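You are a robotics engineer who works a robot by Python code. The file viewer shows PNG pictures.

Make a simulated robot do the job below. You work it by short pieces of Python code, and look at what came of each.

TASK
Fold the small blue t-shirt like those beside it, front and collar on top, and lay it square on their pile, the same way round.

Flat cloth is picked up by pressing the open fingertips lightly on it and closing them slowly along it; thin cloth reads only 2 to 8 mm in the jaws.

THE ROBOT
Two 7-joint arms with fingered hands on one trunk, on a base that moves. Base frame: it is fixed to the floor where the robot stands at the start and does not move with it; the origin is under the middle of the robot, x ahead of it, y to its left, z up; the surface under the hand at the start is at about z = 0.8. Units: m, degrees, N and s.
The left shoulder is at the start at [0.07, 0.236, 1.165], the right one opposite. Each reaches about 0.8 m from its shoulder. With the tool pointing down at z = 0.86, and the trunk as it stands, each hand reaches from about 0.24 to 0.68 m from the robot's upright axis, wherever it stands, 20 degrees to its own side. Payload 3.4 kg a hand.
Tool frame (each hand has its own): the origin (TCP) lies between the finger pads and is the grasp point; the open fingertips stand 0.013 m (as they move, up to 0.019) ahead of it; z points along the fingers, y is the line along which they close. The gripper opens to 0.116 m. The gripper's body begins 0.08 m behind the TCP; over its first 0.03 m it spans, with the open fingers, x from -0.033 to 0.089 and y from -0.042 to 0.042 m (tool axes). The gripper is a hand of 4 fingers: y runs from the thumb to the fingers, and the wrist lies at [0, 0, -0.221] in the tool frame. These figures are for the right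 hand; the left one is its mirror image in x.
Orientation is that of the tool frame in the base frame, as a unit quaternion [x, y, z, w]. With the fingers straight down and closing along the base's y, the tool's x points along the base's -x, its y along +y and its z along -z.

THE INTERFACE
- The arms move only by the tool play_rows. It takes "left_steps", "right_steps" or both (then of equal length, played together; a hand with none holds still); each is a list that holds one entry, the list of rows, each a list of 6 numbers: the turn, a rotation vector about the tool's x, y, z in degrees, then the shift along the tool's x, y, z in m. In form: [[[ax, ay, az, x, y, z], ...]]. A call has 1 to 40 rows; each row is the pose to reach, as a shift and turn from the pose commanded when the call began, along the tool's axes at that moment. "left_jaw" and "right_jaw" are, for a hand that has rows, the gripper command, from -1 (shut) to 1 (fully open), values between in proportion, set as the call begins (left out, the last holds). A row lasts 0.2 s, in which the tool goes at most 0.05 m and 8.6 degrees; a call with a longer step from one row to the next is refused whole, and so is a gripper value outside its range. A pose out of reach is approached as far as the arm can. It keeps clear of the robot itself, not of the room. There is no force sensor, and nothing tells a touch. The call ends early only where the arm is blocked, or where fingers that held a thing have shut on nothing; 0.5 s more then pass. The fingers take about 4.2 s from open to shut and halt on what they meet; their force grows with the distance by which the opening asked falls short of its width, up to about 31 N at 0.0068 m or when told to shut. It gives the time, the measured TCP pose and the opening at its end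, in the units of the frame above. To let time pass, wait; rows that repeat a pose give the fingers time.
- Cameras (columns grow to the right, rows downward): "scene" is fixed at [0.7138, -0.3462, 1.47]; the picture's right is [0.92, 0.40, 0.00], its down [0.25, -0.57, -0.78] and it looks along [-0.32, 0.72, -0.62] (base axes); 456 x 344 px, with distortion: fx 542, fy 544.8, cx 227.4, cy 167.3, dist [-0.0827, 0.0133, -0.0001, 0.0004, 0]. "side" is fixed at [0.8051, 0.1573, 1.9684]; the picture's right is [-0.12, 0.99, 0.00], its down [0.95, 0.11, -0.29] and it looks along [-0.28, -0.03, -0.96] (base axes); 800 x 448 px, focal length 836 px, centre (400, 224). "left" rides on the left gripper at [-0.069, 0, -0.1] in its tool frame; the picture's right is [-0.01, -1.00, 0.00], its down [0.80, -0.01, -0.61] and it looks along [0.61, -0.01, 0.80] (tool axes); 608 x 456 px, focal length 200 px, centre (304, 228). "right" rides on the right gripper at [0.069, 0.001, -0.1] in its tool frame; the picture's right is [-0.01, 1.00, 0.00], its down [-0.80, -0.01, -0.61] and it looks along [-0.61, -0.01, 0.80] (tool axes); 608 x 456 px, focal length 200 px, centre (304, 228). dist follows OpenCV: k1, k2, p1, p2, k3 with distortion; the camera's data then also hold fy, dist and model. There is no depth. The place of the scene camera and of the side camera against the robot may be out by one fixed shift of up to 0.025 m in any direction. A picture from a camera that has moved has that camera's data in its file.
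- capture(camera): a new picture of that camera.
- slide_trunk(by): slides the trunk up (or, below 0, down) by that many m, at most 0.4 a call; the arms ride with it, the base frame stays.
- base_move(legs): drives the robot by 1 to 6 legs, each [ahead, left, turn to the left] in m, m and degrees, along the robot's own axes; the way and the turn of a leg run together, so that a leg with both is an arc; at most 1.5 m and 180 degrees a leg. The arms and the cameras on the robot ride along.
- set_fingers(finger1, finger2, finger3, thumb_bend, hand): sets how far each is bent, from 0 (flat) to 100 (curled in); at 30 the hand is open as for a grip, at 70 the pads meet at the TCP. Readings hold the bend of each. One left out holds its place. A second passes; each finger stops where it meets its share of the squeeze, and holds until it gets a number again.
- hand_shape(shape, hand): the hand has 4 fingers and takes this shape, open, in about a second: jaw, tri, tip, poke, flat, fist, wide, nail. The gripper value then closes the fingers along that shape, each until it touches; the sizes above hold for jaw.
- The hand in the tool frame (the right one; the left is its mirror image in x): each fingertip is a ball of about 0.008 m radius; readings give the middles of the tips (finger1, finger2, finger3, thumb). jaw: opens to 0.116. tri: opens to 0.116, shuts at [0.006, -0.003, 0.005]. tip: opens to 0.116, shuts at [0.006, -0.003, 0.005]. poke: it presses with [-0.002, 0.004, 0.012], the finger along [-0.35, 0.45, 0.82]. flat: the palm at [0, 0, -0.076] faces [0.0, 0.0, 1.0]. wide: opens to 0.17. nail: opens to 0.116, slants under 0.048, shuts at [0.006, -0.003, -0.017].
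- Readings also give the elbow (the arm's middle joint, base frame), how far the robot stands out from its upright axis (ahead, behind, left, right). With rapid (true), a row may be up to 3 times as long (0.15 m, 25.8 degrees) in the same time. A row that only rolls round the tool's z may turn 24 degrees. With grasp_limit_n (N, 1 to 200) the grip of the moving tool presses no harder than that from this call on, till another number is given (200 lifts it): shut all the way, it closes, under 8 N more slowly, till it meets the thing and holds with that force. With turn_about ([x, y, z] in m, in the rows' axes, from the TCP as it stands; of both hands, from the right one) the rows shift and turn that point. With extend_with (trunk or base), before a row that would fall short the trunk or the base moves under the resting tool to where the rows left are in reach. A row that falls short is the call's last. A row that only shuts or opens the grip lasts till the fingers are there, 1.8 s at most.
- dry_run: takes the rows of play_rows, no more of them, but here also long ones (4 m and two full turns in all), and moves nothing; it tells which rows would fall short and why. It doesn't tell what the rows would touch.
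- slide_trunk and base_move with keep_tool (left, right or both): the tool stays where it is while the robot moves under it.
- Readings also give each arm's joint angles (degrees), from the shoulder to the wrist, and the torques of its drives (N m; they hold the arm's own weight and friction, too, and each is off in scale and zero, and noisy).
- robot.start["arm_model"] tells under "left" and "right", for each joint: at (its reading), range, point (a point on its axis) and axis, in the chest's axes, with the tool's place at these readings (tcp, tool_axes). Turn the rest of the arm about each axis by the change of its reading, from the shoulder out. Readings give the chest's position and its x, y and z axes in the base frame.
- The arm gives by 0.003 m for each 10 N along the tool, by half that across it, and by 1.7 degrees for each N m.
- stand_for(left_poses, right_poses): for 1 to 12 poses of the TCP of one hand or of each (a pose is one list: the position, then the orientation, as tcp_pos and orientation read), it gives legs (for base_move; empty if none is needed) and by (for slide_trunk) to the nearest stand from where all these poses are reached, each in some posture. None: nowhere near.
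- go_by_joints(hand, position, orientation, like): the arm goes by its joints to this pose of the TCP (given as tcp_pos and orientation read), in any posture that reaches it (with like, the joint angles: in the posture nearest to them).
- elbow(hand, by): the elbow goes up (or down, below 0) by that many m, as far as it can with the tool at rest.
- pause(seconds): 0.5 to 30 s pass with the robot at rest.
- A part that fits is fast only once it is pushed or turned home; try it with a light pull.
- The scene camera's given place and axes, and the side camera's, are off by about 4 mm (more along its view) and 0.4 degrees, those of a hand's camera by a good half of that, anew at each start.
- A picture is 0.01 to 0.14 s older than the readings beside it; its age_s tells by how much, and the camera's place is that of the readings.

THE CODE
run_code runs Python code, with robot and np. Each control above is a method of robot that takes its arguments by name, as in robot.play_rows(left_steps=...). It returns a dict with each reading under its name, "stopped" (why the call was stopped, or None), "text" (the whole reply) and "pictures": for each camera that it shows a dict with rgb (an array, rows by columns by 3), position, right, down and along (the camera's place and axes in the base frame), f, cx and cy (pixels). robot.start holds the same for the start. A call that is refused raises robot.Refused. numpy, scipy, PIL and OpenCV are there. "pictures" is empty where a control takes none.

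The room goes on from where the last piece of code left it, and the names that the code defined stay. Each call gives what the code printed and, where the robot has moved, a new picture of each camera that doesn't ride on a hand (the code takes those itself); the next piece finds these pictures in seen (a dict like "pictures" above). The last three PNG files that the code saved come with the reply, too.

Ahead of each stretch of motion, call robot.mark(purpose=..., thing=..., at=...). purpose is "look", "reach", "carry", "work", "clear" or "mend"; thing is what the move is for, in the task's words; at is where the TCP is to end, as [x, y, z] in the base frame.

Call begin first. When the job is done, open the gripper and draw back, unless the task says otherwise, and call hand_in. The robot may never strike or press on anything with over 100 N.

Request:
begin()

```text
The code runs in /workdir/runs/start0.
t: 0.0
left_tcp_pos: [0.3793, 0.2764, 1.1287]
left_orientation: [-0.001, 1.0, -0.001, -0.001]
left_width: 0.1158
left_shape: jaw
left_bend: [30.0, 30.0, 30.0, 30.0]
left_fingertips: [[-0.0187, 0.0656, 0.0052], [0.0191, 0.0655, 0.0052], [0.0188, -0.0665, 0.0051], [-0.0191, -0.0657, 0.0052]]
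left_joint angles: [153.0, 63.1, -126.5, 114.6, 121.8, -99.6, 135.5]
left_joint torques: [6.88, -6.12, 5.11, -2.12, 0.08, 0.08, 0.01]
left_elbow: [0.151, 0.47, 1.286]
right_tcp_pos: [0.444, -0.077, 1.054]
right_orientation: [0.0, 1.0, -0.001, 0.001]
right_width: 0.1158
right_shape: jaw
right_bend: [30.0, 30.0, 30.0, 30.0]
right_fingertips: [[0.0197, 0.0665, 0.0053], [-0.0188, 0.066, 0.0049], [-0.0194, -0.066, 0.0052], [0.0176, -0.0662, 0.005]]
right_joint angles: [135.8, 22.2, -124.4, 99.2, -49.4, 74.0, 147.9]
right_joint torques: [10.61, 0.61, 4.25, -3.39, 0.02, -0.09, 0.09]
right_elbow: [0.264, -0.317, 1.342]
trunk travel left (down, up): [-0.672, 0.268]
robot x, y, heading: [-0.0034, -0.0024, -0.0]
stands out: [0.49, 0.26, 0.54, 0.39]
chest position: [0.0028, 0.001, 1.1648]
chest axes: [[1.0, 0.0, -0.0024], [0.0, 1.0, -0.0008], [0.0024, 0.0008, 1.0]]
at 0 s; pictures: scene, side
```

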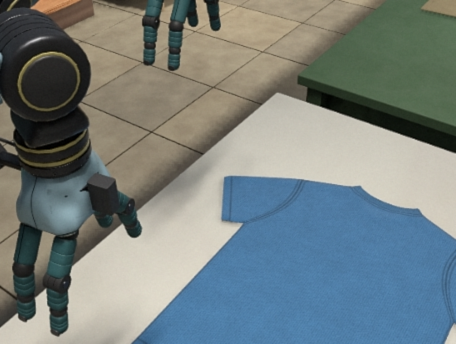

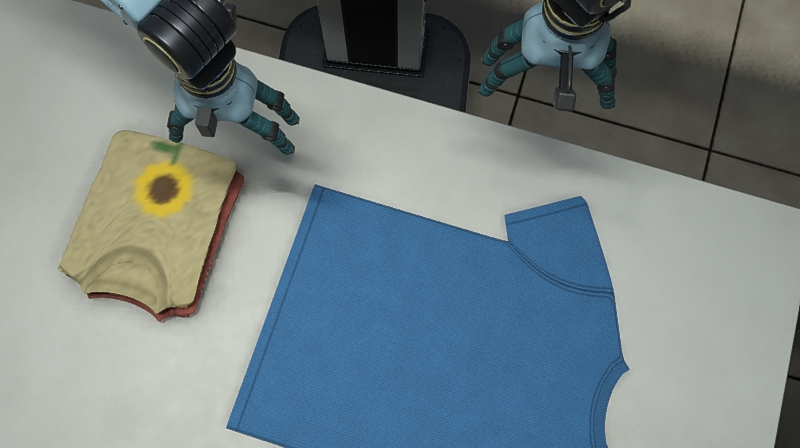

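```python
from PIL import Image
import json
print(robot.start.keys())
for c in ['scene','side','left','right']:
    r=robot.capture(camera=c)
    p=r['pictures'][c]
    print(c,{k:v for k,v in p.items() if k!='rgb'})
    im=Image.fromarray(p['rgb'])
    if c in('left','right','side'):
        im=im.resize((im.width*2,im.height*2),Image.LANCZOS)
        im.save(f'{c}0.png')
print(robot.start['arm_model'])
print(robot.start['text'])
```

```text
dict_keys(['stopped', 'text', 't', 'left_tcp_pos', 'left_orientation', 'left_width', 'left_shape', 'left_bend', 'left_fingertips', 'left_joint angles', 'left_joint torques', 'left_elbow', 'right_tcp_pos', 'right_orientation', 'right_width', 'right_shape', 'right_bend', 'right_fingertips', 'right_joint angles', 'right_joint torques', 'right_elbow', 'trunk travel left (down, up)', 'robot x, y, heading', 'stands out', 'chest position', 'chest axes', 'pictures', 'arm_model'])
scene {'position': array([ 0.7138, -0.3462,  1.47  ]), 'right': array([0.9152, 0.4029, 0.    ]), 'down': array([ 0.2504, -0.5687, -0.7835]), 'along': array([-0.3157,  0.7171, -0.6214]), 'f': 542.0, 'cx': 227.4, 'cy': 167.3, 'fy': 544.8, 'dist': array([-0.0827,  0.0133, -0.0001,  0.0004,  0.    ]), 'model': 'radial', 'age_s': 0.036}
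side {'position': array([0.8051, 0.1573, 1.9684]), 'right': array([-0.1193,  0.9929,  0.    ]), 'down': array([ 0.9514,  0.1144, -0.286 ]), 'along': array([-0.2839, -0.0341, -0.9582]), 'f': 836.0, 'cx': 400.0, 'cy': 224.0, 'age_s': 0.049}
left {'position': array([0.4486, 0.2776, 1.2279]), 'right': array([ 0.0098, -0.9999,  0.0025]), 'down': array([-0.7951, -0.0063,  0.6063]), 'along': array([-0.6062, -0.0079, -0.7952]), 'f': 200.2, 'cx': 304.0, 'cy': 228.0, 'age_s': 0.026}
right {'position': array([ 0.3747, -0.0762,  1.1544]), 'right': array([ 0.0093,  1.    , -0.0031]), 'down': array([ 0.7932, -0.0055,  0.609 ]), 'along': array([ 0.609 , -0.0082, -0.7931]), 'f': 200.2, 'cx': 304.0, 'cy': 228.0, 'age_s': 0.046}
{'left': {'at': [153.02, 63.13, -126.54, 114.62, 121.79, -99.56, 135.46], 'range': [[-66.0, 170.0], [-23.0, 147.0], [-147.0, 147.0], [2.0, 144.0], [-164.0, 164.0], [-115.0, 115.0], [-172.0, 172.0]], 'point': [[0.0672, 0.1682, 0.0004], [0.0672, 0.2351, 0.0004], [0.084, 0.3083, 0.0336], [0.1476, 0.4686, 0.1216], [0.2303, 0.4193, 0.1529], [0.3731, 0.2745, 0.1876], [0.3733, 0.2745, 0.1326]], 'axis': [[0.0, -1.0, -0.0008], [-0.8923, -0.0004, 0.4515], [-0.2041, -0.8917, -0.4041], [0.4771, 0.2698, -0.8364], [-0.6921, 0.7019, -0.1684], [-0.7117, -0.7025, -0.0027], [-0.0036, -0.0002, 1.0]], 'slides': [False, False, False, False, False, False, False], 'tcp': [0.3739, 0.2745, -0.0338], 'tool_axes': [[-1.0, -0.0014, -0.0036], [-0.0014, 1.0, 0.0002], [0.0036, 0.0002, -1.0]]}, 'right': {'at': [135.85, 22.18, -124.45, 99.16, -49.38, 74.04, 147.87], 'range': [[-66.0, 170.0], [-23.0, 147.0], [-147.0, 147.0], [2.0, 144.0], [-164.0, 164.0], [-115.0, 115.0], [-172.0, 172.0]], 'point': [[0.0672, -0.1702, 0.0001], [0.0672, -0.2371, 0.0001], [0.12, -0.2681, 0.0547], [0.2611, -0.3186, 0.1773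], [0.3319, -0.2467, 0.1689], [0.4377, -0.0786, 0.1127], [0.4381, -0.0787, 0.0577]], 'axis': [[0.0, -1.0, -0.0008], [0.7191, 0.0006, -0.6949], [0.6434, -0.3781, 0.6656], [-0.4447, 0.5232, 0.727], [0.5127, 0.8142, -0.2723], [-0.847, 0.5316, -0.005], [0.0057, -0.0004, -1.0]], 'slides': [False, False, False, False, False, False, False], 'tcp': [0.439, -0.0787, -0.1087], 'tool_axes': [[-1.0, -0.0002, -0.0057], [-0.0002, 1.0, -0.0004], [0.0057, -0.0004, -1.0]]}}
t: 0.0
left_tcp_pos: [0.3793, 0.2764, 1.1287]
left_orientation: [-0.001, 1.0, -0.001, -0.001]
left_width: 0.1158
left_shape: jaw
left_bend: [30.0, 30.0, 30.0, 30.0]
left_fingertips: [[-0.0187, 0.0656, 0.0052], [0.0191, 0.0655, 0.0052], [0.0188, -0.0665, 0.0051], [-0.0191, -0.0657, 0.0052]]
left_joint angles: [153.0, 63.1, -126.5, 114.6, 121.8, -99.6, 135.5]
left_joint torques: [6.88, -6.12, 5.11, -2.12, 0.08, 0.08, 0.01]
left_elbow: [0.151, 0.47, 1.286]
right_tcp_pos: [0.444, -0.077, 1.054]
right_orientation: [0.0, 1.0, -0.001, 0.001]
right_width: 0.1158
right_shape: jaw
right_bend: [30.0, 30.0, 30.0, 30.0]
right_fingertips: [[0.0197, 0.0665, 0.0053], [-0.0188, 0.066, 0.0049], [-0.0194, -0.066, 0.0052], [0.0176, -0.0662, 0.005]]
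right_joint angles: [135.8, 22.2, -124.4, 99.2, -49.4, 74.0, 147.9]
right_joint torques: [10.61, 0.61, 4.25, -3.39, 0.02, -0.09, 0.09]
right_elbow: [0.264, -0.317, 1.342]
trunk travel left (down, up): [-0.672, 0.268]
robot x, y, heading: [-0.0034, -0.0024, -0.0]
stands out: [0.49, 0.26, 0.54, 0.39]
chest position: [0.0028, 0.001, 1.1648]
chest axes: [[1.0, 0.0, -0.0024], [0.0, 1.0, -0.0008], [0.0024, 0.0008, 1.0]]
at 0 s; pictures: side0.png, left0.png, right0.png
```

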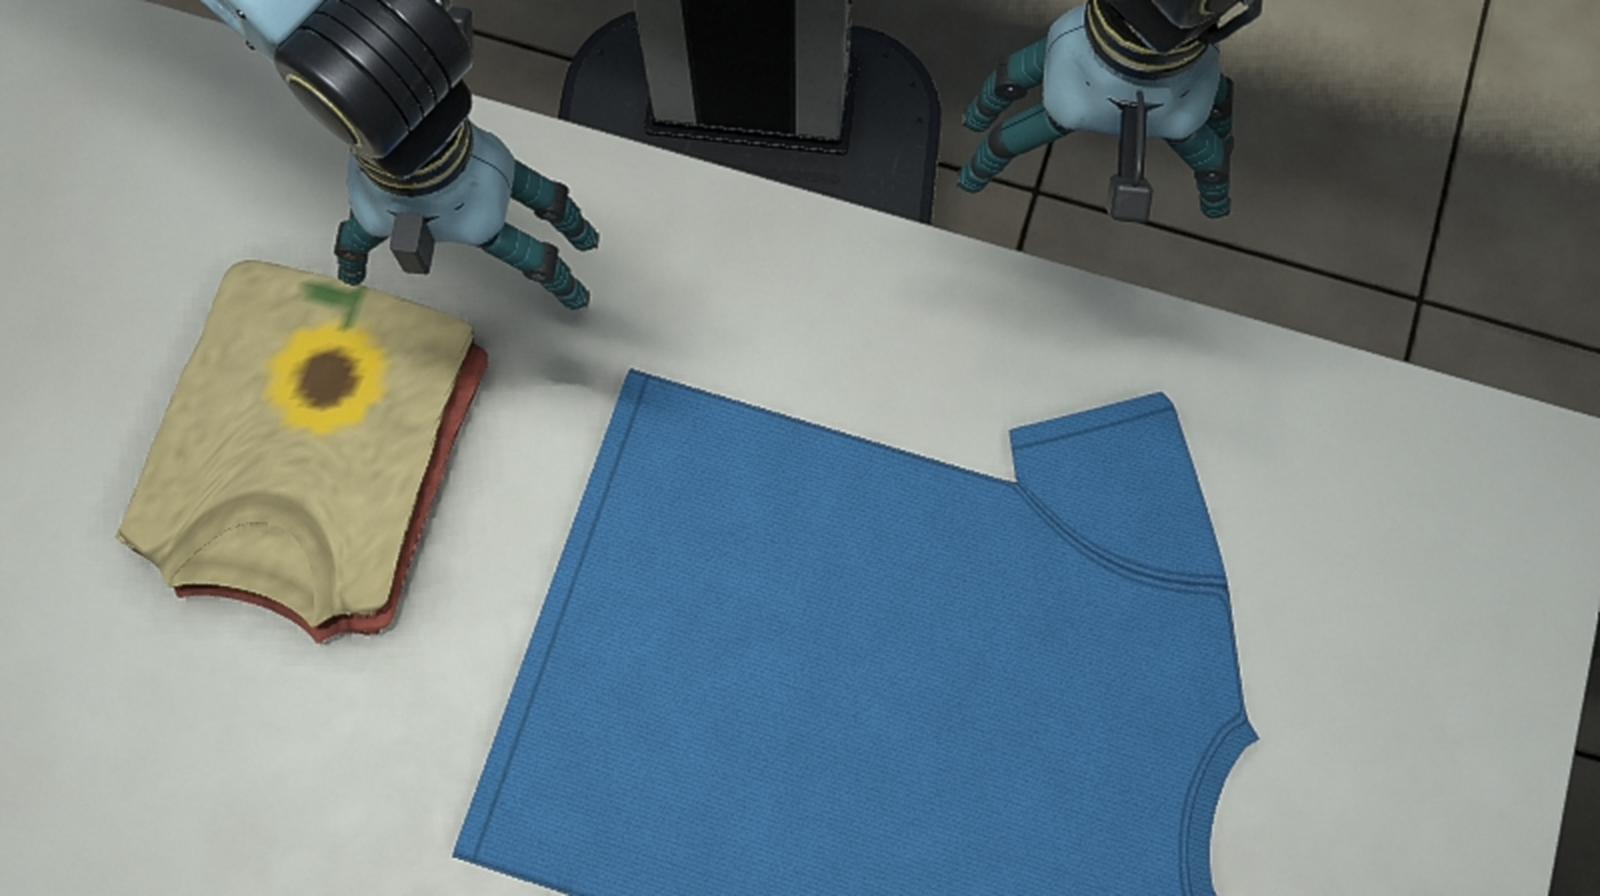

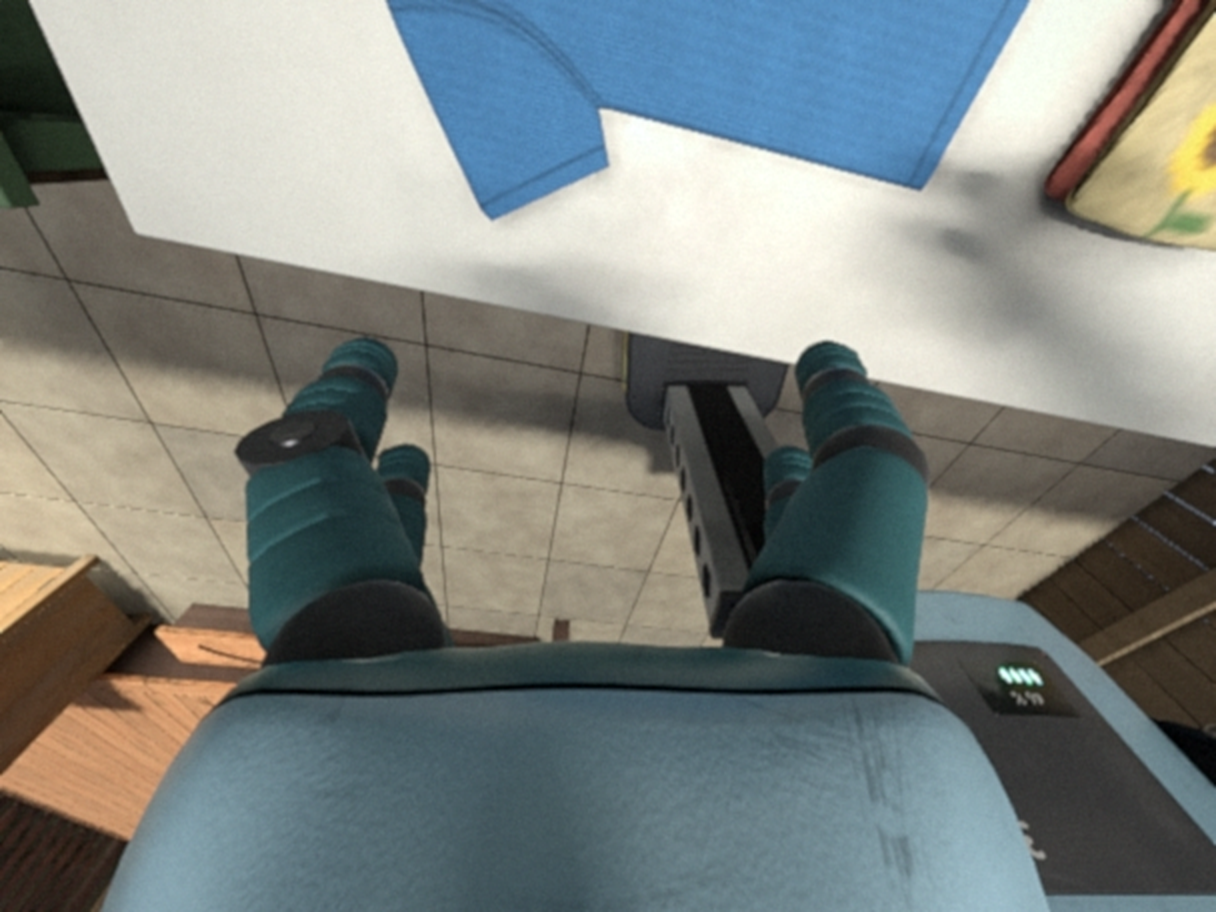

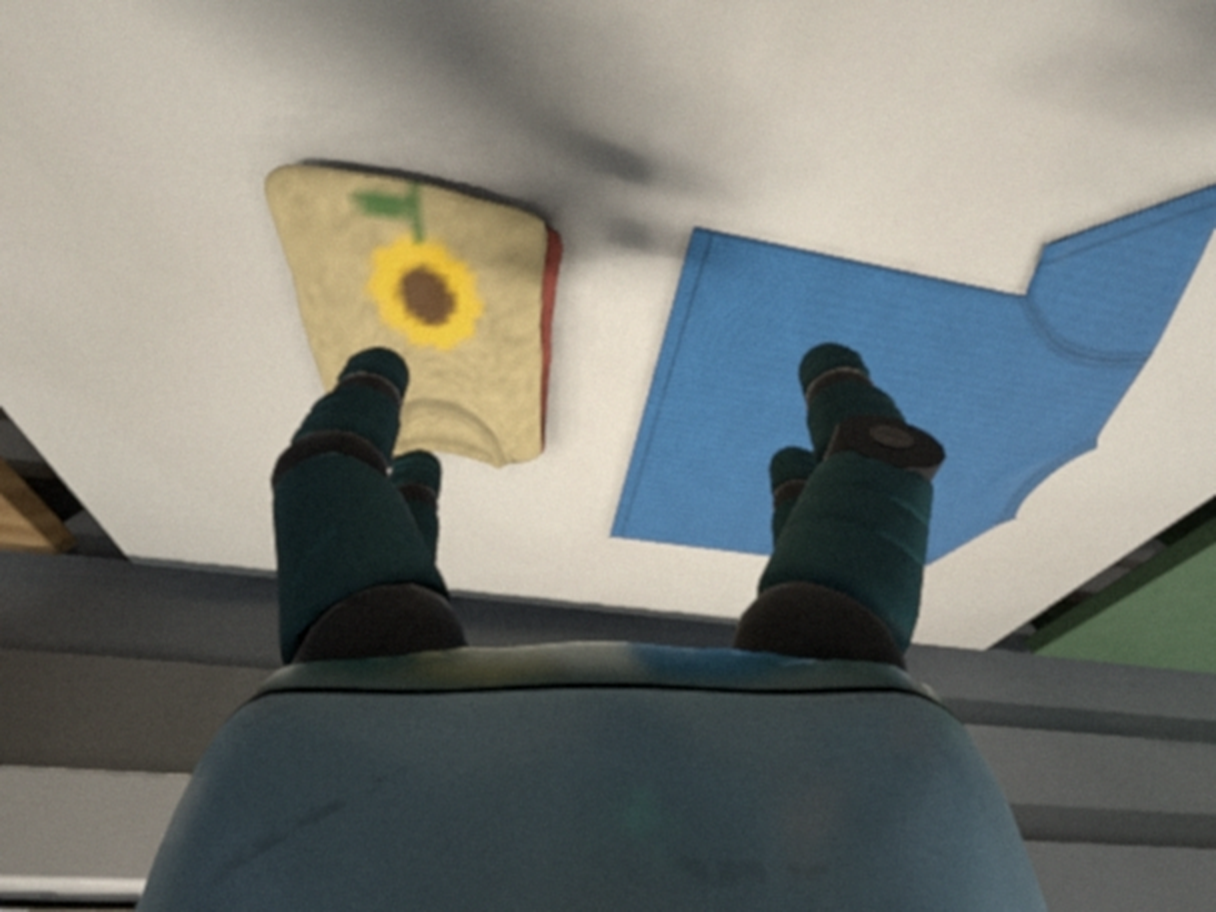

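```python
import cv2
from scipy.spatial.transform import Rotation as Rot
P0={c:robot.capture(camera=c)['pictures'][c] for c in ['scene','side','left','right']}
def ray(p,u,v):
    if 'dist' in p:
        K=np.array([[p['f'],0,p['cx']],[0,p['fy'],p['cy']],[0,0,1]])
        x,y=cv2.undistortPoints(np.array([[[u,v]]],float),K,np.array(p['dist']))[0,0]
    else:
        x=(u-p['cx'])/p['f']; y=(v-p['cy'])/p['f']
    d=x*np.array(p['right'])+y*np.array(p['down'])+np.array(p['along'])
    return np.array(p['position']),d/np.linalg.norm(d)
def onz(p,u,v,z):
    o,d=ray(p,u,v); return o+d*(z-o[2])/d[2]
def proj(p,X):
    X=np.asarray(X,float); D=X-np.array(p['position'])
    zz=D@np.array(p['along']); x=D@np.array(p['right'])/zz; y=D@np.array(p['down'])/zz
    if 'dist' in p:
        k1,k2,p1,p2,k3=p['dist']; r2=x*x+y*y; s=1+k1*r2+k2*r2*r2
        x,y=x*s+2*p1*x*y+p2*(r2+2*x*x), y*s+p1*(r2+2*y*y)+2*p2*x*y
    u=x*p['f']+p['cx']; v=y*p.get('fy',p['f'])+p['cy']
    u=np.where(zz>0,u,-1e4)
    return np.stack([u,v],-1)
def tri(obs):
    A=np.zeros((3,3));b=np.zeros(3)
    for p,u,v in obs:
        o,d=ray(p,u,v);M=np.eye(3)-np.outer(d,d);A+=M;b+=M@o
    X=np.linalg.solve(A,b)
    return X,[np.round(proj(p,X)-[u,v],1) for p,u,v in obs]
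L,R,S,C=P0['left'],P0['right'],P0['side'],P0['scene']
print('hem near', tri([(L,922/2,190/2),(R,695/2,227/2)]), tri([(L,922/2,190/2),(R,695/2,227/2),(S,631/2,369/2)]))
print('armpit', tri([(L,600/2,108/2),(R,1026/2,294/2)]), tri([(L,600/2,108/2),(R,1026/2,294/2),(S,1016/2,483/2),(C,244,223)]))
print('sleeve low', tri([(L,608/2,166/2),(R,1044/2,245/2)]), tri([(L,608/2,166/2),(R,1044/2,245/2),(S,1010/2,431/2),(C,222,220)]))
print('hem far', tri([(R,611/2,536/2),(S,453/2,856/2)]))
print('flower', tri([(R,427/2,296/2),(S,328/2,378/2)]))
for n,(u,v) in dict(hem_near=(631,369),hem_far=(453,856),armpit=(1016,483),sl_lo=(1010,431),sl_hi=(1167,392),shoulder=(1227,585),neck=(1259,739)).items():
    print(n,onz(S,u/2,v/2,0.8).round(4))
def top(p,z=0.8,x0=0.2,x1=1.1,y0=-0.45,y1=0.75,s=1000,grid=True,shift=(0,0,0)):
    # picture: up = +x, left = +y
    xs=x1-np.arange(int((x1-x0)*s))/s; ys=y1-np.arange(int((y1-y0)*s))/s
    X,Y=np.meshgrid(xs,ys,indexing='ij')
    uv=proj(p,np.stack([X,Y,np.full_like(X,z)],-1)-np.array(shift)).astype(np.float32)
    im=cv2.remap(np.ascontiguousarray(p['rgb']),uv[...,0]-0.5,uv[...,1]-0.5,cv2.INTER_CUBIC)
    if grid:
        ov=im.copy()
        for x in np.arange(np.ceil(x0*20)/20,x1,0.05):
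            r=int(round((x1-x)*s)); cv2.line(ov,(0,r),(im.shape[1],r),(255,255,0),1); cv2.putText(im,f'{x:.2f}',(2,r-2),0,0.4,(255,0,0),1);cv2.putText(ov,f'{x:.2f}',(2,r-2),0,0.4,(255,0,0),1)
        for y in np.arange(np.ceil(y0*20)/20,y1,0.05):
            c=int(round((y1-y)*s)); cv2.line(ov,(c,0),(c,im.shape[0]),(255,255,0),1); cv2.putText(im,f'{y:.2f}',(c+2,12),0,0.4,(255,0,0),1);cv2.putText(ov,f'{y:.2f}',(c+2,12),0,0.4,(255,0,0),1)
        im=cv2.addWeighted(im,0.7,ov,0.3,0)
    return im
Image.fromarray(top(S)).save('a.png');Image.fromarray(top(R)).save('b.png');Image.fromarray(top(C)).save('c.png')
```

```text
hem near (array([ 0.42375146, -0.00893392,  0.79323285]), [array([ 0.3, -0.5]), array([ 0.1, -0.5])]) (array([ 0.42034182, -0.01060483,  0.80038382]), [array([2.8, 2.1]), array([ 0.1, -2.3]), array([2.7, 4.8])])
armpit (array([0.47709258, 0.2832159 , 0.79344999]), [array([ 0.1, -0.5]), array([ 0.4, -0.4])]) (array([0.47212023, 0.27706087, 0.81042094]), [array([3.8, 2.7]), array([ 7. , -0.6]), array([2.5, 2.1]), array([0.8, 3.7])])
sleeve low (array([0.43896893, 0.27618906, 0.79128567]), [array([ 0.1, -0.8]), array([ 0.6, -0.8])]) (array([0.43449555, 0.26972079, 0.80924674]), [array([3.9, 2.8]), array([ 8.4, -1.8]), array([2.5, 2.8]), array([1.1, 3.7])])
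hem far (array([ 0.77412885, -0.07986669,  0.80595081]), [array([-1.1,  0.3]), array([ 2.1, -0. ])])
flower (array([ 0.46111772, -0.2183451 ,  0.84272431]), [array([-2.9, -0.1]), array([2.6, 1. ])])
hem_near [ 0.4133 -0.0157  0.8   ]
hem_far [ 0.7744 -0.0839  0.8   ]
armpit [0.4665 0.2743 0.8   ]
sl_lo [0.4277 0.2667 0.8   ]
sl_hi [0.3839 0.379  0.8   ]
shoulder [0.5237 0.4297 0.8   ]
neck [0.63   0.4568 0.8   ]
at 0 s; pictures: a.png, b.png, c.png
```

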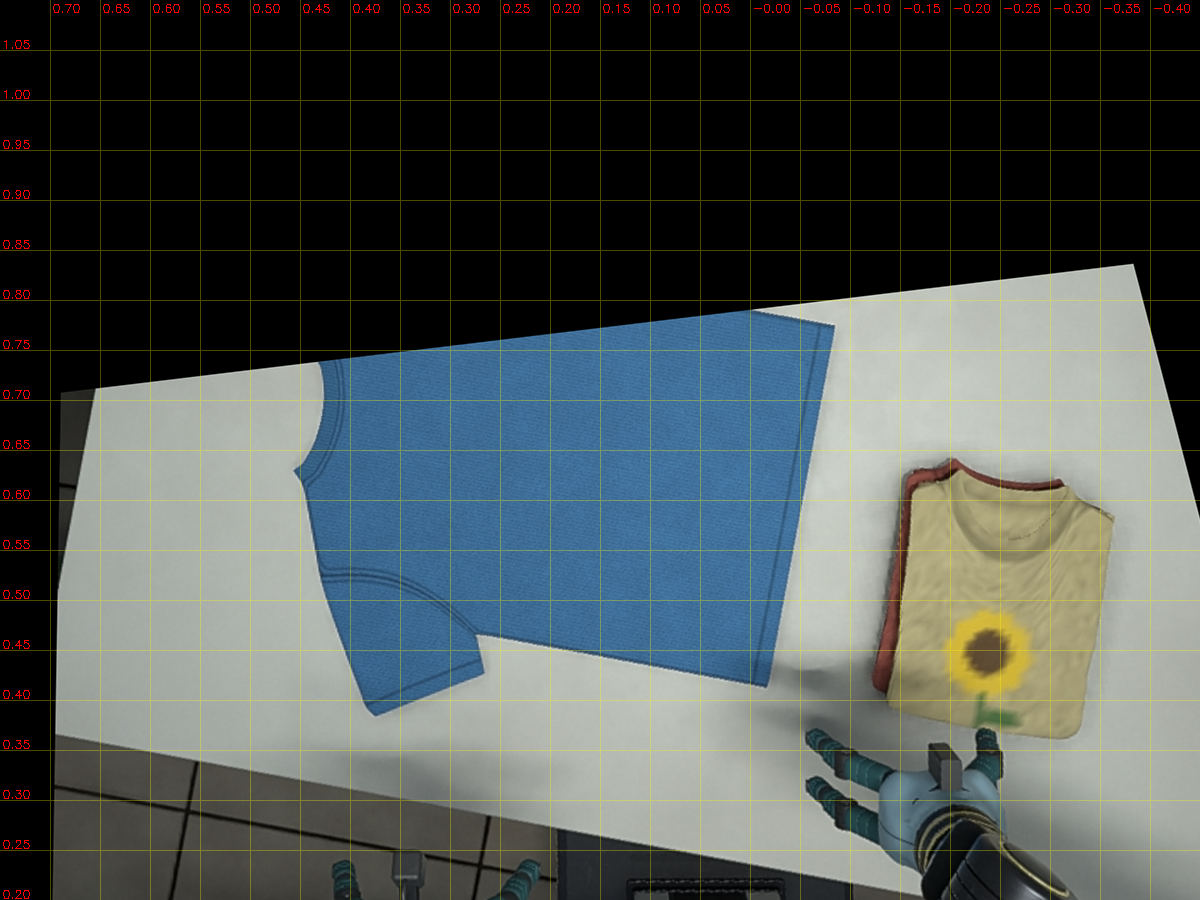

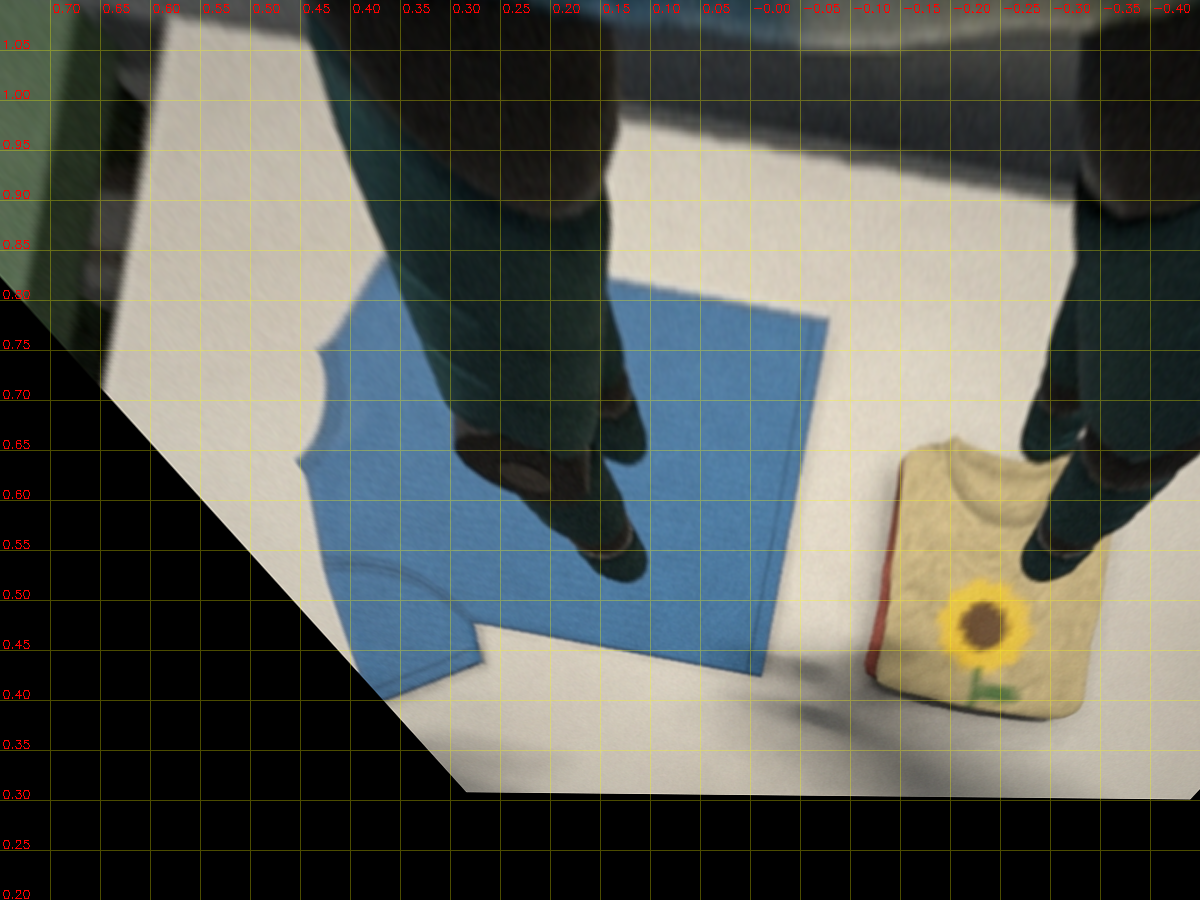

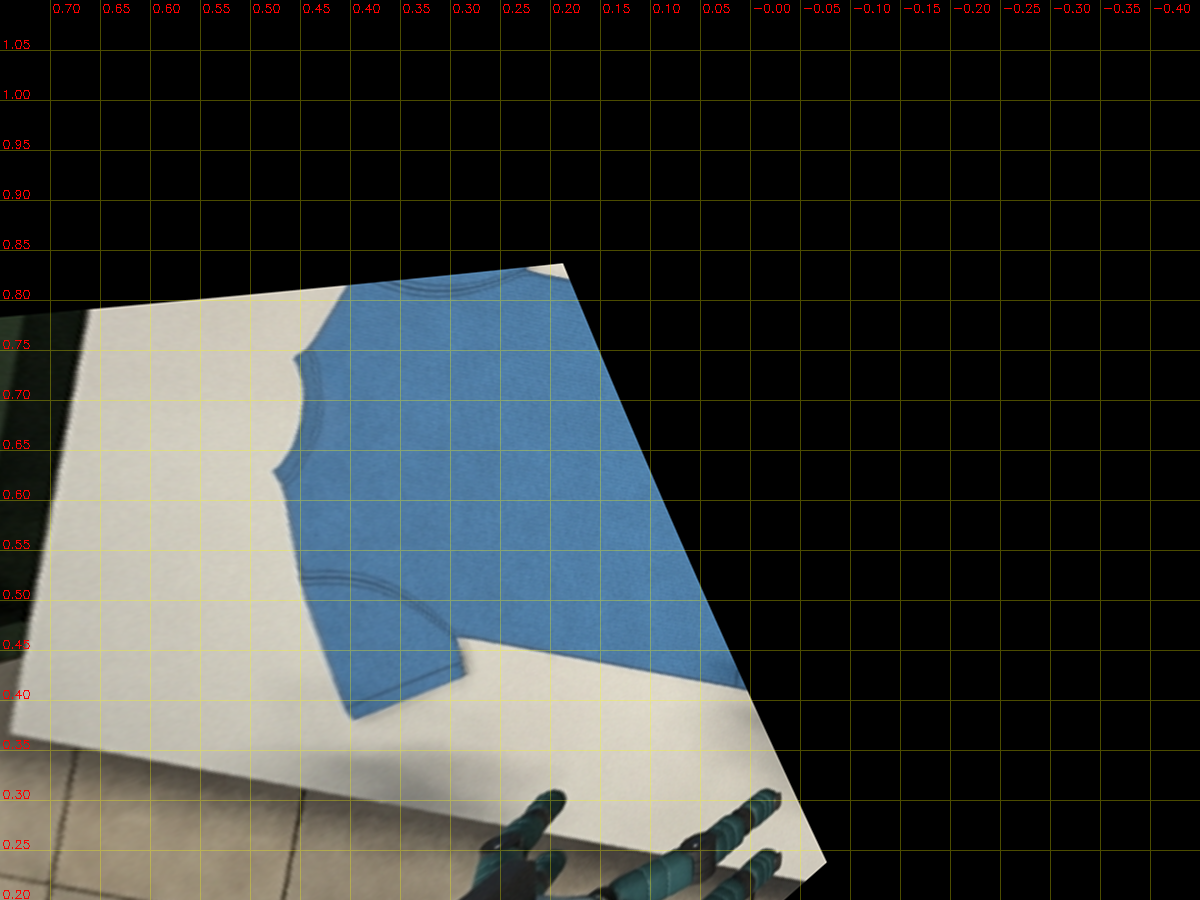

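```python
def crop(p,u0,v0,u1,v1,k,name,gamma=1.0):
    im=p['rgb'][v0:v1,u0:u1].astype(float)/255
    im=(im**gamma*255).astype(np.uint8)
    im=cv2.resize(im,None,fx=k,fy=k,interpolation=cv2.INTER_CUBIC)
    st=10 if k>=6 else 20
    for u in range((u0//st+1)*st,u1,st):
        cv2.line(im,((u-u0)*k,0),((u-u0)*k,8),(255,0,0),1);cv2.putText(im,str(u),((u-u0)*k-10,20),0,0.35,(255,0,0),1)
    for v in range((v0//st+1)*st,v1,st):
        cv2.line(im,(0,(v-v0)*k),(8,(v-v0)*k),(255,0,0),1);cv2.putText(im,str(v),(10,(v-v0)*k+4),0,0.35,(255,0,0),1)
    Image.fromarray(im).save(name)
crop(S,260,0,500,130,5,'a.png',0.55)
crop(L,290,150,608,456,3,'b.png',0.6)
crop(S,40,110,280,340,4,'c.png',1)
```

```text
at 0 s; pictures: a.png, b.png, c.png
```

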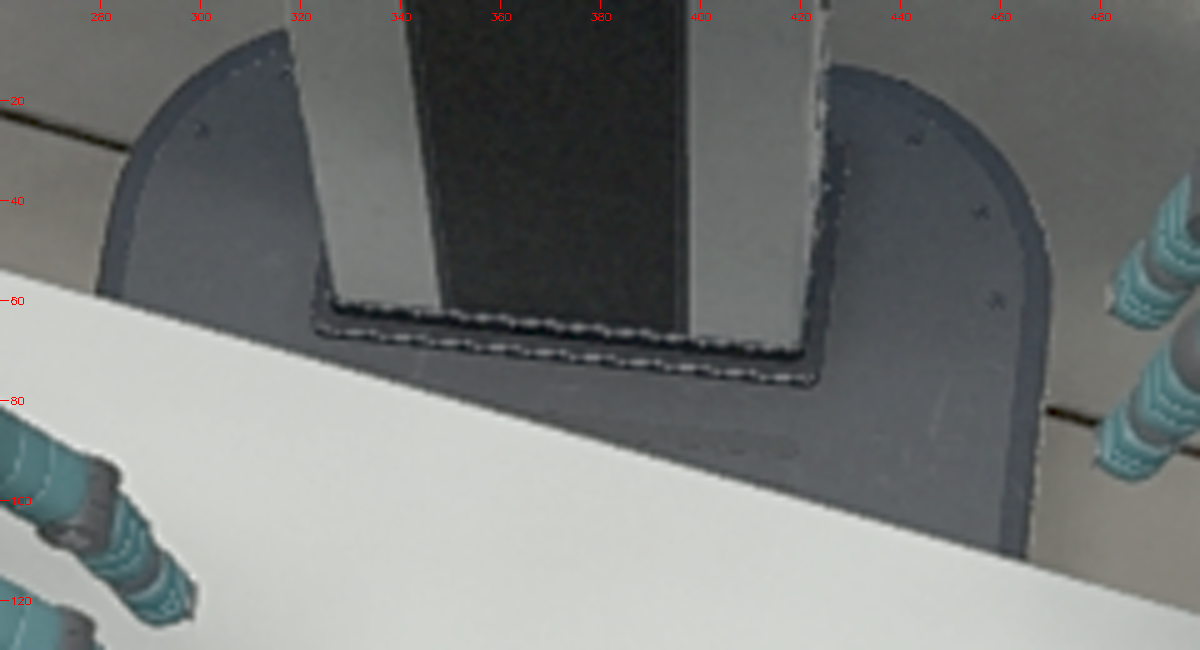

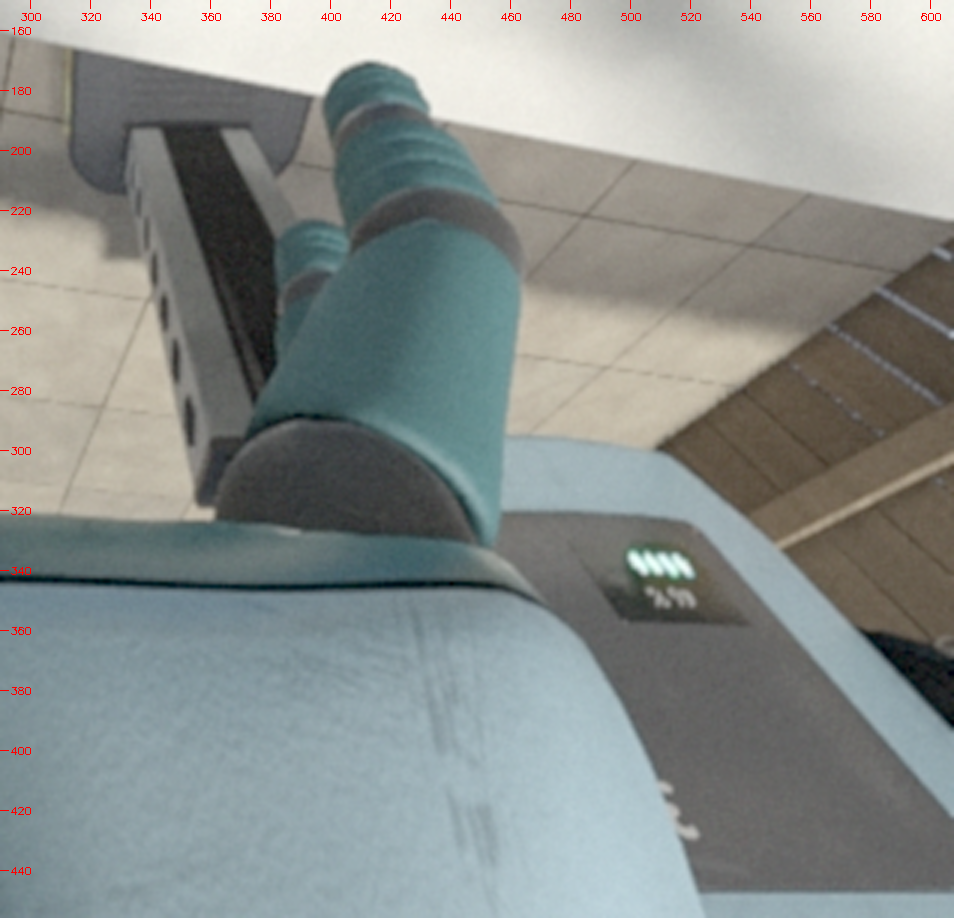

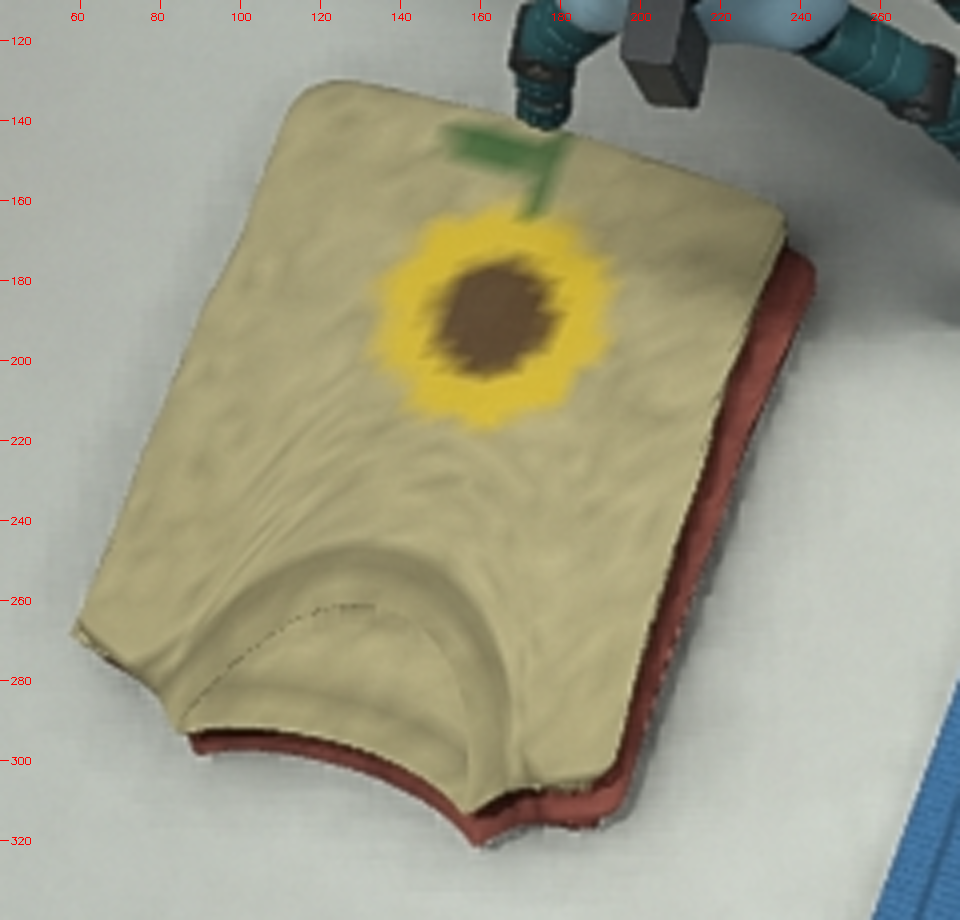

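```python
print('col FL',tri([(S,420,70),(L,334,192)]))
print('col FR',tri([(S,327,61),(L,373,192)]))
# chest: its front plane
for x in (0.10,0.13,0.16,0.19):
    out=[]
    for (u,v) in [(460,295),(510,301),(360,296),(357,318)]:
        o,d=ray(L,u,v); out.append((o+d*(x-o[0])/d[0]).round(3))
    print(x,out)
for (u,v) in [(360,296),(357,318)]:
    o,d=ray(L,u,v); print((o+d*(0.1-o[1])/d[1]).round(3))
# finger tips as seen from side / scene
st=robot.start
def tips(st,h):
    Rm=Rot.from_quat(st[h+'_orientation']).as_matrix()
    return np.array(st[h+'_tcp_pos'])+np.array(st[h+'_fingertips'])@Rm.T
def draw(p,pts,k,name,box=None):
    im=cv2.resize(p['rgb'],None,fx=k,fy=k,interpolation=cv2.INTER_CUBIC)
    for X in pts:
        u,v=proj(p,X); r=0.008*p['f']/np.linalg.norm(X-p['position'])
        cv2.circle(im,(int(u*k),int(v*k)),int(r*k),(255,0,0),1)
    if box: im=im[box[1]*k:box[3]*k,box[0]*k:box[2]*k]
    Image.fromarray(im).save(name)
T=np.vstack([tips(st,'left'),tips(st,'right')])
print(T.round(3)); print(proj(S,T).round(1)); print(proj(C,T).round(1))
draw(S,T,3,'a.png',(140,30,640,180)); draw(C,T,3,'b.png',(0,0,260,344)); draw(R,T[4:],2,'c.png')
```

```text
col FL (array([-0.09707865,  0.09535009,  0.17997101]), [array([-0.4,  4. ]), array([-0.1,  1.6])])
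col FR (array([-0.08172277, -0.12165352,  0.20541714]), [array([-0.4,  3.8]), array([-0.1,  1.6])])
0.1 [array([ 0.1  , -0.041,  0.99 ]), array([ 0.1  , -0.131,  1.003]), array([0.1  , 0.162, 0.993]), array([0.1  , 0.178, 1.039])]
0.13 [array([ 0.13 , -0.013,  1.01 ]), array([ 0.13 , -0.096,  1.022]), array([0.13 , 0.172, 1.013]), array([0.13 , 0.186, 1.055])]
0.16 [array([0.16 , 0.014, 1.031]), array([ 0.16 , -0.061,  1.042]), array([0.16 , 0.182, 1.033]), array([0.16 , 0.195, 1.071])]
0.19 [array([0.19 , 0.042, 1.051]), array([ 0.19 , -0.026,  1.061]), array([0.19 , 0.192, 1.054]), array([0.19 , 0.203, 1.087])]
[-0.087  0.1    0.867]
[-0.171  0.1    0.891]
[[ 0.398  0.342  1.123]
 [ 0.36   0.342  1.123]
 [ 0.361  0.21   1.124]
 [ 0.399  0.211  1.124]
 [ 0.424 -0.011  1.049]
 [ 0.463 -0.011  1.049]
 [ 0.463 -0.143  1.049]
 [ 0.426 -0.143  1.049]]
[[611.  110.6]
 [612.5  79.6]
 [494.2  67. ]
 [492.   98. ]
 [298.2 124.5]
 [292.7 154.4]
 [182.2 142.4]
 [188.  113.7]]
[[219.5  34. ]
 [196.8  29.7]
 [153.6  67.6]
 [178.9  72.8]
 [109.7 228.3]
 [139.5 238.6]
 [ 65.8 334.5]
 [ 33.6 320.4]]
at 0 s; pictures: a.png, b.png, c.png
```

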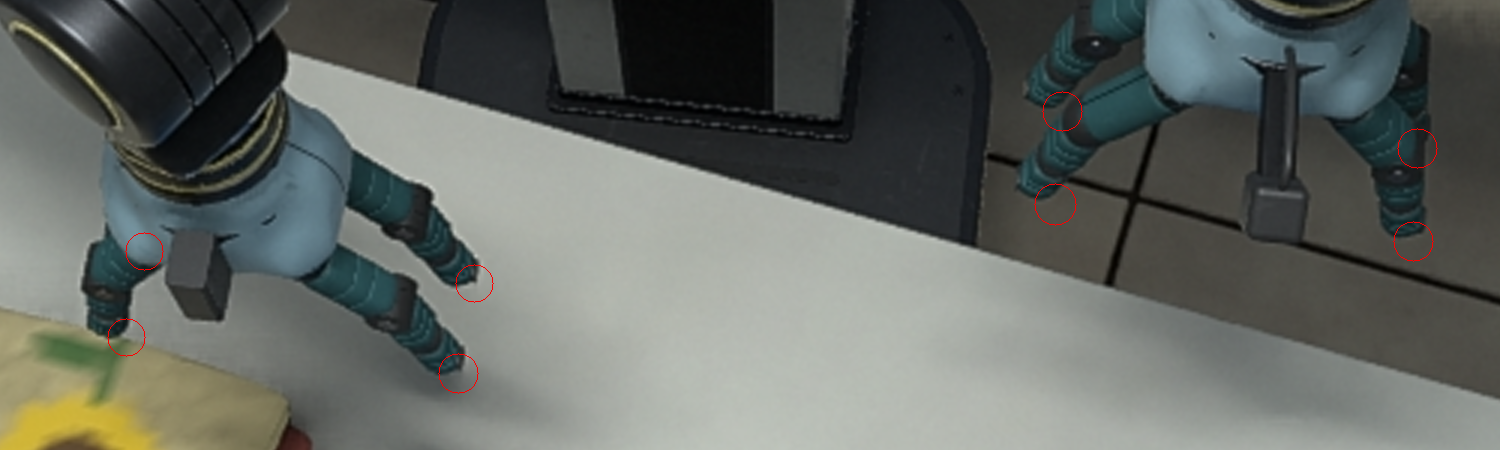

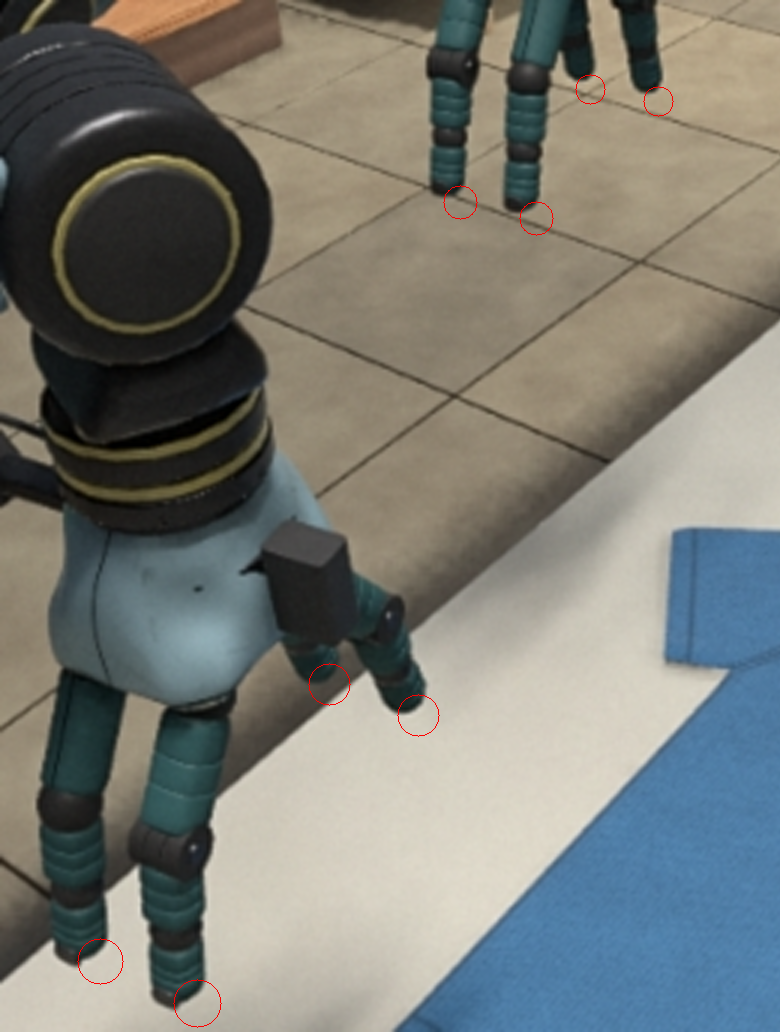

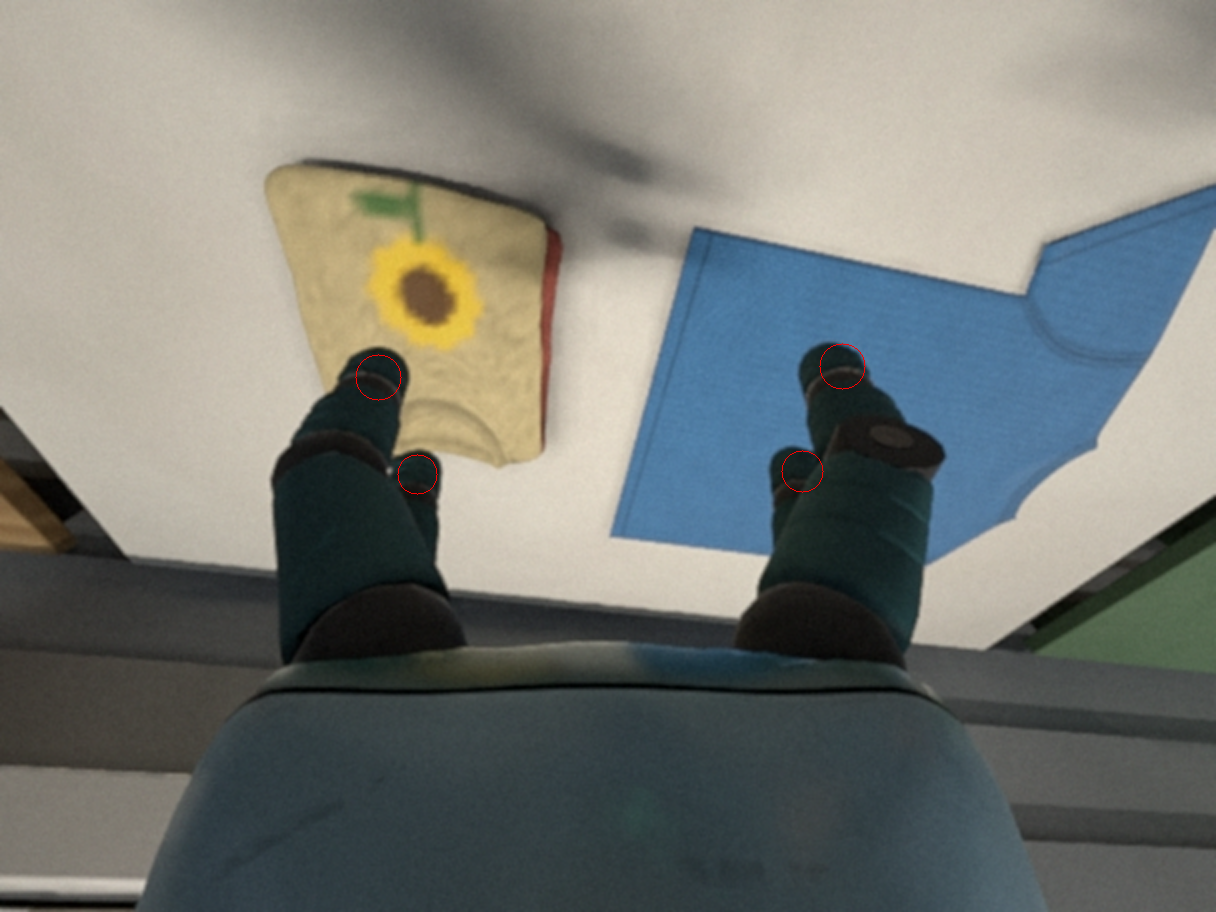

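```python
from scipy.optimize import least_squares
def bluemask(p):
    a=p['rgb'].astype(float); return (a[...,2]-a[...,0])/(a.sum(-1)+30)
def edge_line(p,a,b,m=None,n=25,w=4):
    m=bluemask(p) if m is None else m
    a=np.array(a,float);b=np.array(b,float);d=(b-a)/np.linalg.norm(b-a);nn=np.array([-d[1],d[0]])
    g=p['rgb'][...,0].astype(np.float32)
    pts=[]
    for t in np.linspace(0.12,0.88,n):
        c=a+(b-a)*t; s=np.linspace(-w,w,41); q=c+s[:,None]*nn
        val=cv2.remap(g,(q[:,0]-0.5).astype(np.float32)[None],(q[:,1]-0.5).astype(np.float32)[None],cv2.INTER_LINEAR)[0]
        lo,hi=val[:5].mean(),val[-5:].mean(); f=np.clip((val-lo)/(hi-lo),0,1)
        pts.append(c+nn*(w-f.mean()*2*w))
    pts=np.array(pts);c=pts.mean(0);dd=np.linalg.svd(pts-c)[2][0];return c,dd
def inter(l1,l2):
    t=np.linalg.solve(np.array([l1[1],-l2[1]]).T,l2[0]-l1[0]);return l1[0]+t[0]*l1[1]
def corner(p,prev,c,nxt): return inter(edge_line(p,prev,c),edge_line(p,c,nxt))
rough={'side':dict(hf=(226.5,428),hn=(315.5,184.5),ap=(508,241.5),sl=(505,215.5),sh=(584,195),sd=(613.5,292)),
 'left':dict(hf=(512,2),hn=(461,95),ap=(300,54),sl=(304,83),sh=(246,110),sd=(195,3)),
 'right':dict(hf=(305.5,268),hn=(347.5,113.5),ap=(513,147),sl=(522,122.5),sh=(606,93)),
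 'scene':dict(hn=(134,343),ap=(244,223),sl=(222,220),sh=(224,176),sd=(303,179))}
obs=[]
for c,r in rough.items():
    ks=list(r)
    for i in range(1,len(ks)-1):
        uv=corner(P0[c],r[ks[i-1]],r[ks[i]],r[ks[i+1]]); obs.append((c,ks[i],uv,0.5)); print(c,ks[i],uv.round(2))
obs+= [('side','hf',np.array([226.5,428]),0.7),('right','hf',np.array([305.5,268]),0.7),
 ('side','nn',np.array([629.5,369.5]),0.8),('scene','nn',np.array([359,185.5]),0.8),('right','nn',np.array([549,223.5]),1),
 ('scene','nf',np.array([419,209]),0.8),('right','nf',np.array([508.5,259.5]),1)]
tipobs=[('side',0,(609,104.5)),('side',3,(486,89)),('side',2,(488,60)),('side',4,(294,119.5)),('side',5,(289.5,149)),('side',6,(175.5,136)),
        ('scene',0,(215.5,26)),('scene',1,(192.5,22)),('scene',2,(149,59)),('scene',3,(173.5,64.5)),('scene',4,(105,221)),('scene',5,(135,230.5)),('scene',6,(59,327)),('scene',7,(26,312))]
names=['hf','hn','ap','sl','sh','nn','nf']; cams=['side','scene','left','right']
def adj(p,d):
    q=dict(p);Rm=Rot.from_rotvec(d[3:6]).as_matrix();q['position']=np.array(p['position'])+d[:3]
    for k in('right','down','along'):q[k]=Rm@np.array(p[k])
    return q
def res(x):
    z=x[0];pts=x[1:15].reshape(-1,2);D=x[15:39].reshape(4,6);sh=x[39:42];out=[]
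    Q={c:adj(P0[c],D[i]+(np.r_[sh,0,0,0] if i<2 else 0)) for i,c in enumerate(cams)}
    for c,k,uv,s in obs: out+=list((proj(Q[c],np.r_[pts[names.index(k)],z])-uv)/s)
    for c,i,uv in tipobs: out+=list((proj(Q[c],T[i])-uv)/2.0)
    for i in range(4):
        k=1 if i<2 else 0.55
        out+=list(D[i,:3]/(0.003*k))+list(D[i,3:]/np.radians(0.3*k))
    return np.r_[out,sh/0.015]
x0=np.r_[0.795,np.array([[0.78,-0.08],[0.42,-0.01],[0.48,0.28],[0.44,0.28],[0.39,0.39],[0.64,0.46],[0.75,0.44]]).ravel(),np.zeros(27)]
sol=least_squares(res,x0);x=sol.x;cov=np.linalg.inv(sol.jac.T@sol.jac)
print('z',x[0],np.sqrt(cov[0,0]),'cost',sol.cost);PT=dict(zip(names,x[1:15].reshape(-1,2)));print(PT)
D=x[15:39].reshape(4,6).copy();D[:2,:3]+=x[39:42];print(D.round(4))
DC={c:D[i] for i,c in enumerate(cams)}
a=PT['ap']-PT['hn'];b=PT['hf']-PT['hn'];print(np.degrees(np.arctan2(a[1],a[0]))-90,np.degrees(np.arctan2(b[1],b[0])))
```

```text
side hn [314.75 184.22]
side ap [508.15 242.03]
side sl [504.45 215.15]
side sh [584.8  194.73]
left hn [461.07  95.97]
left ap [299.42  53.3 ]
left sl [304.61  82.99]
left sh [243.75 111.58]
right hn [346.88 112.91]
right ap [512.24 147.95]
right sl [521.59 121.64]
scene ap [244.08 223.58]
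scene sl [221.13 221.36]
scene sh [224.03 175.4 ]
z 0.7983234517251993 0.0022075461286234143 cost 12.782317084496427
{'hf': array([ 0.78020598, -0.07659012]), 'hn': array([ 0.4206933 , -0.00903314]), 'ap': array([0.47545226, 0.28146017]), 'sl': array([0.43593674, 0.2721829 ]), 'sh': array([0.39099235, 0.38678046]), 'nn': array([0.63731585, 0.46217183]), 'nf': array([0.7513127, 0.4421696])}
[[ 0.0019  0.0029 -0.0056  0.0026 -0.0039 -0.0029]
 [ 0.0034  0.0015 -0.0067 -0.0063 -0.0031 -0.0031]
 [-0.0011 -0.0018  0.0005 -0.0016  0.0016  0.0014]
 [-0.0017  0.001   0.0014  0.0022  0.0019  0.0005]]
-10.675180680386347 -10.642493408606136
at 0 s; pictures: none, as the robot has not moved
```

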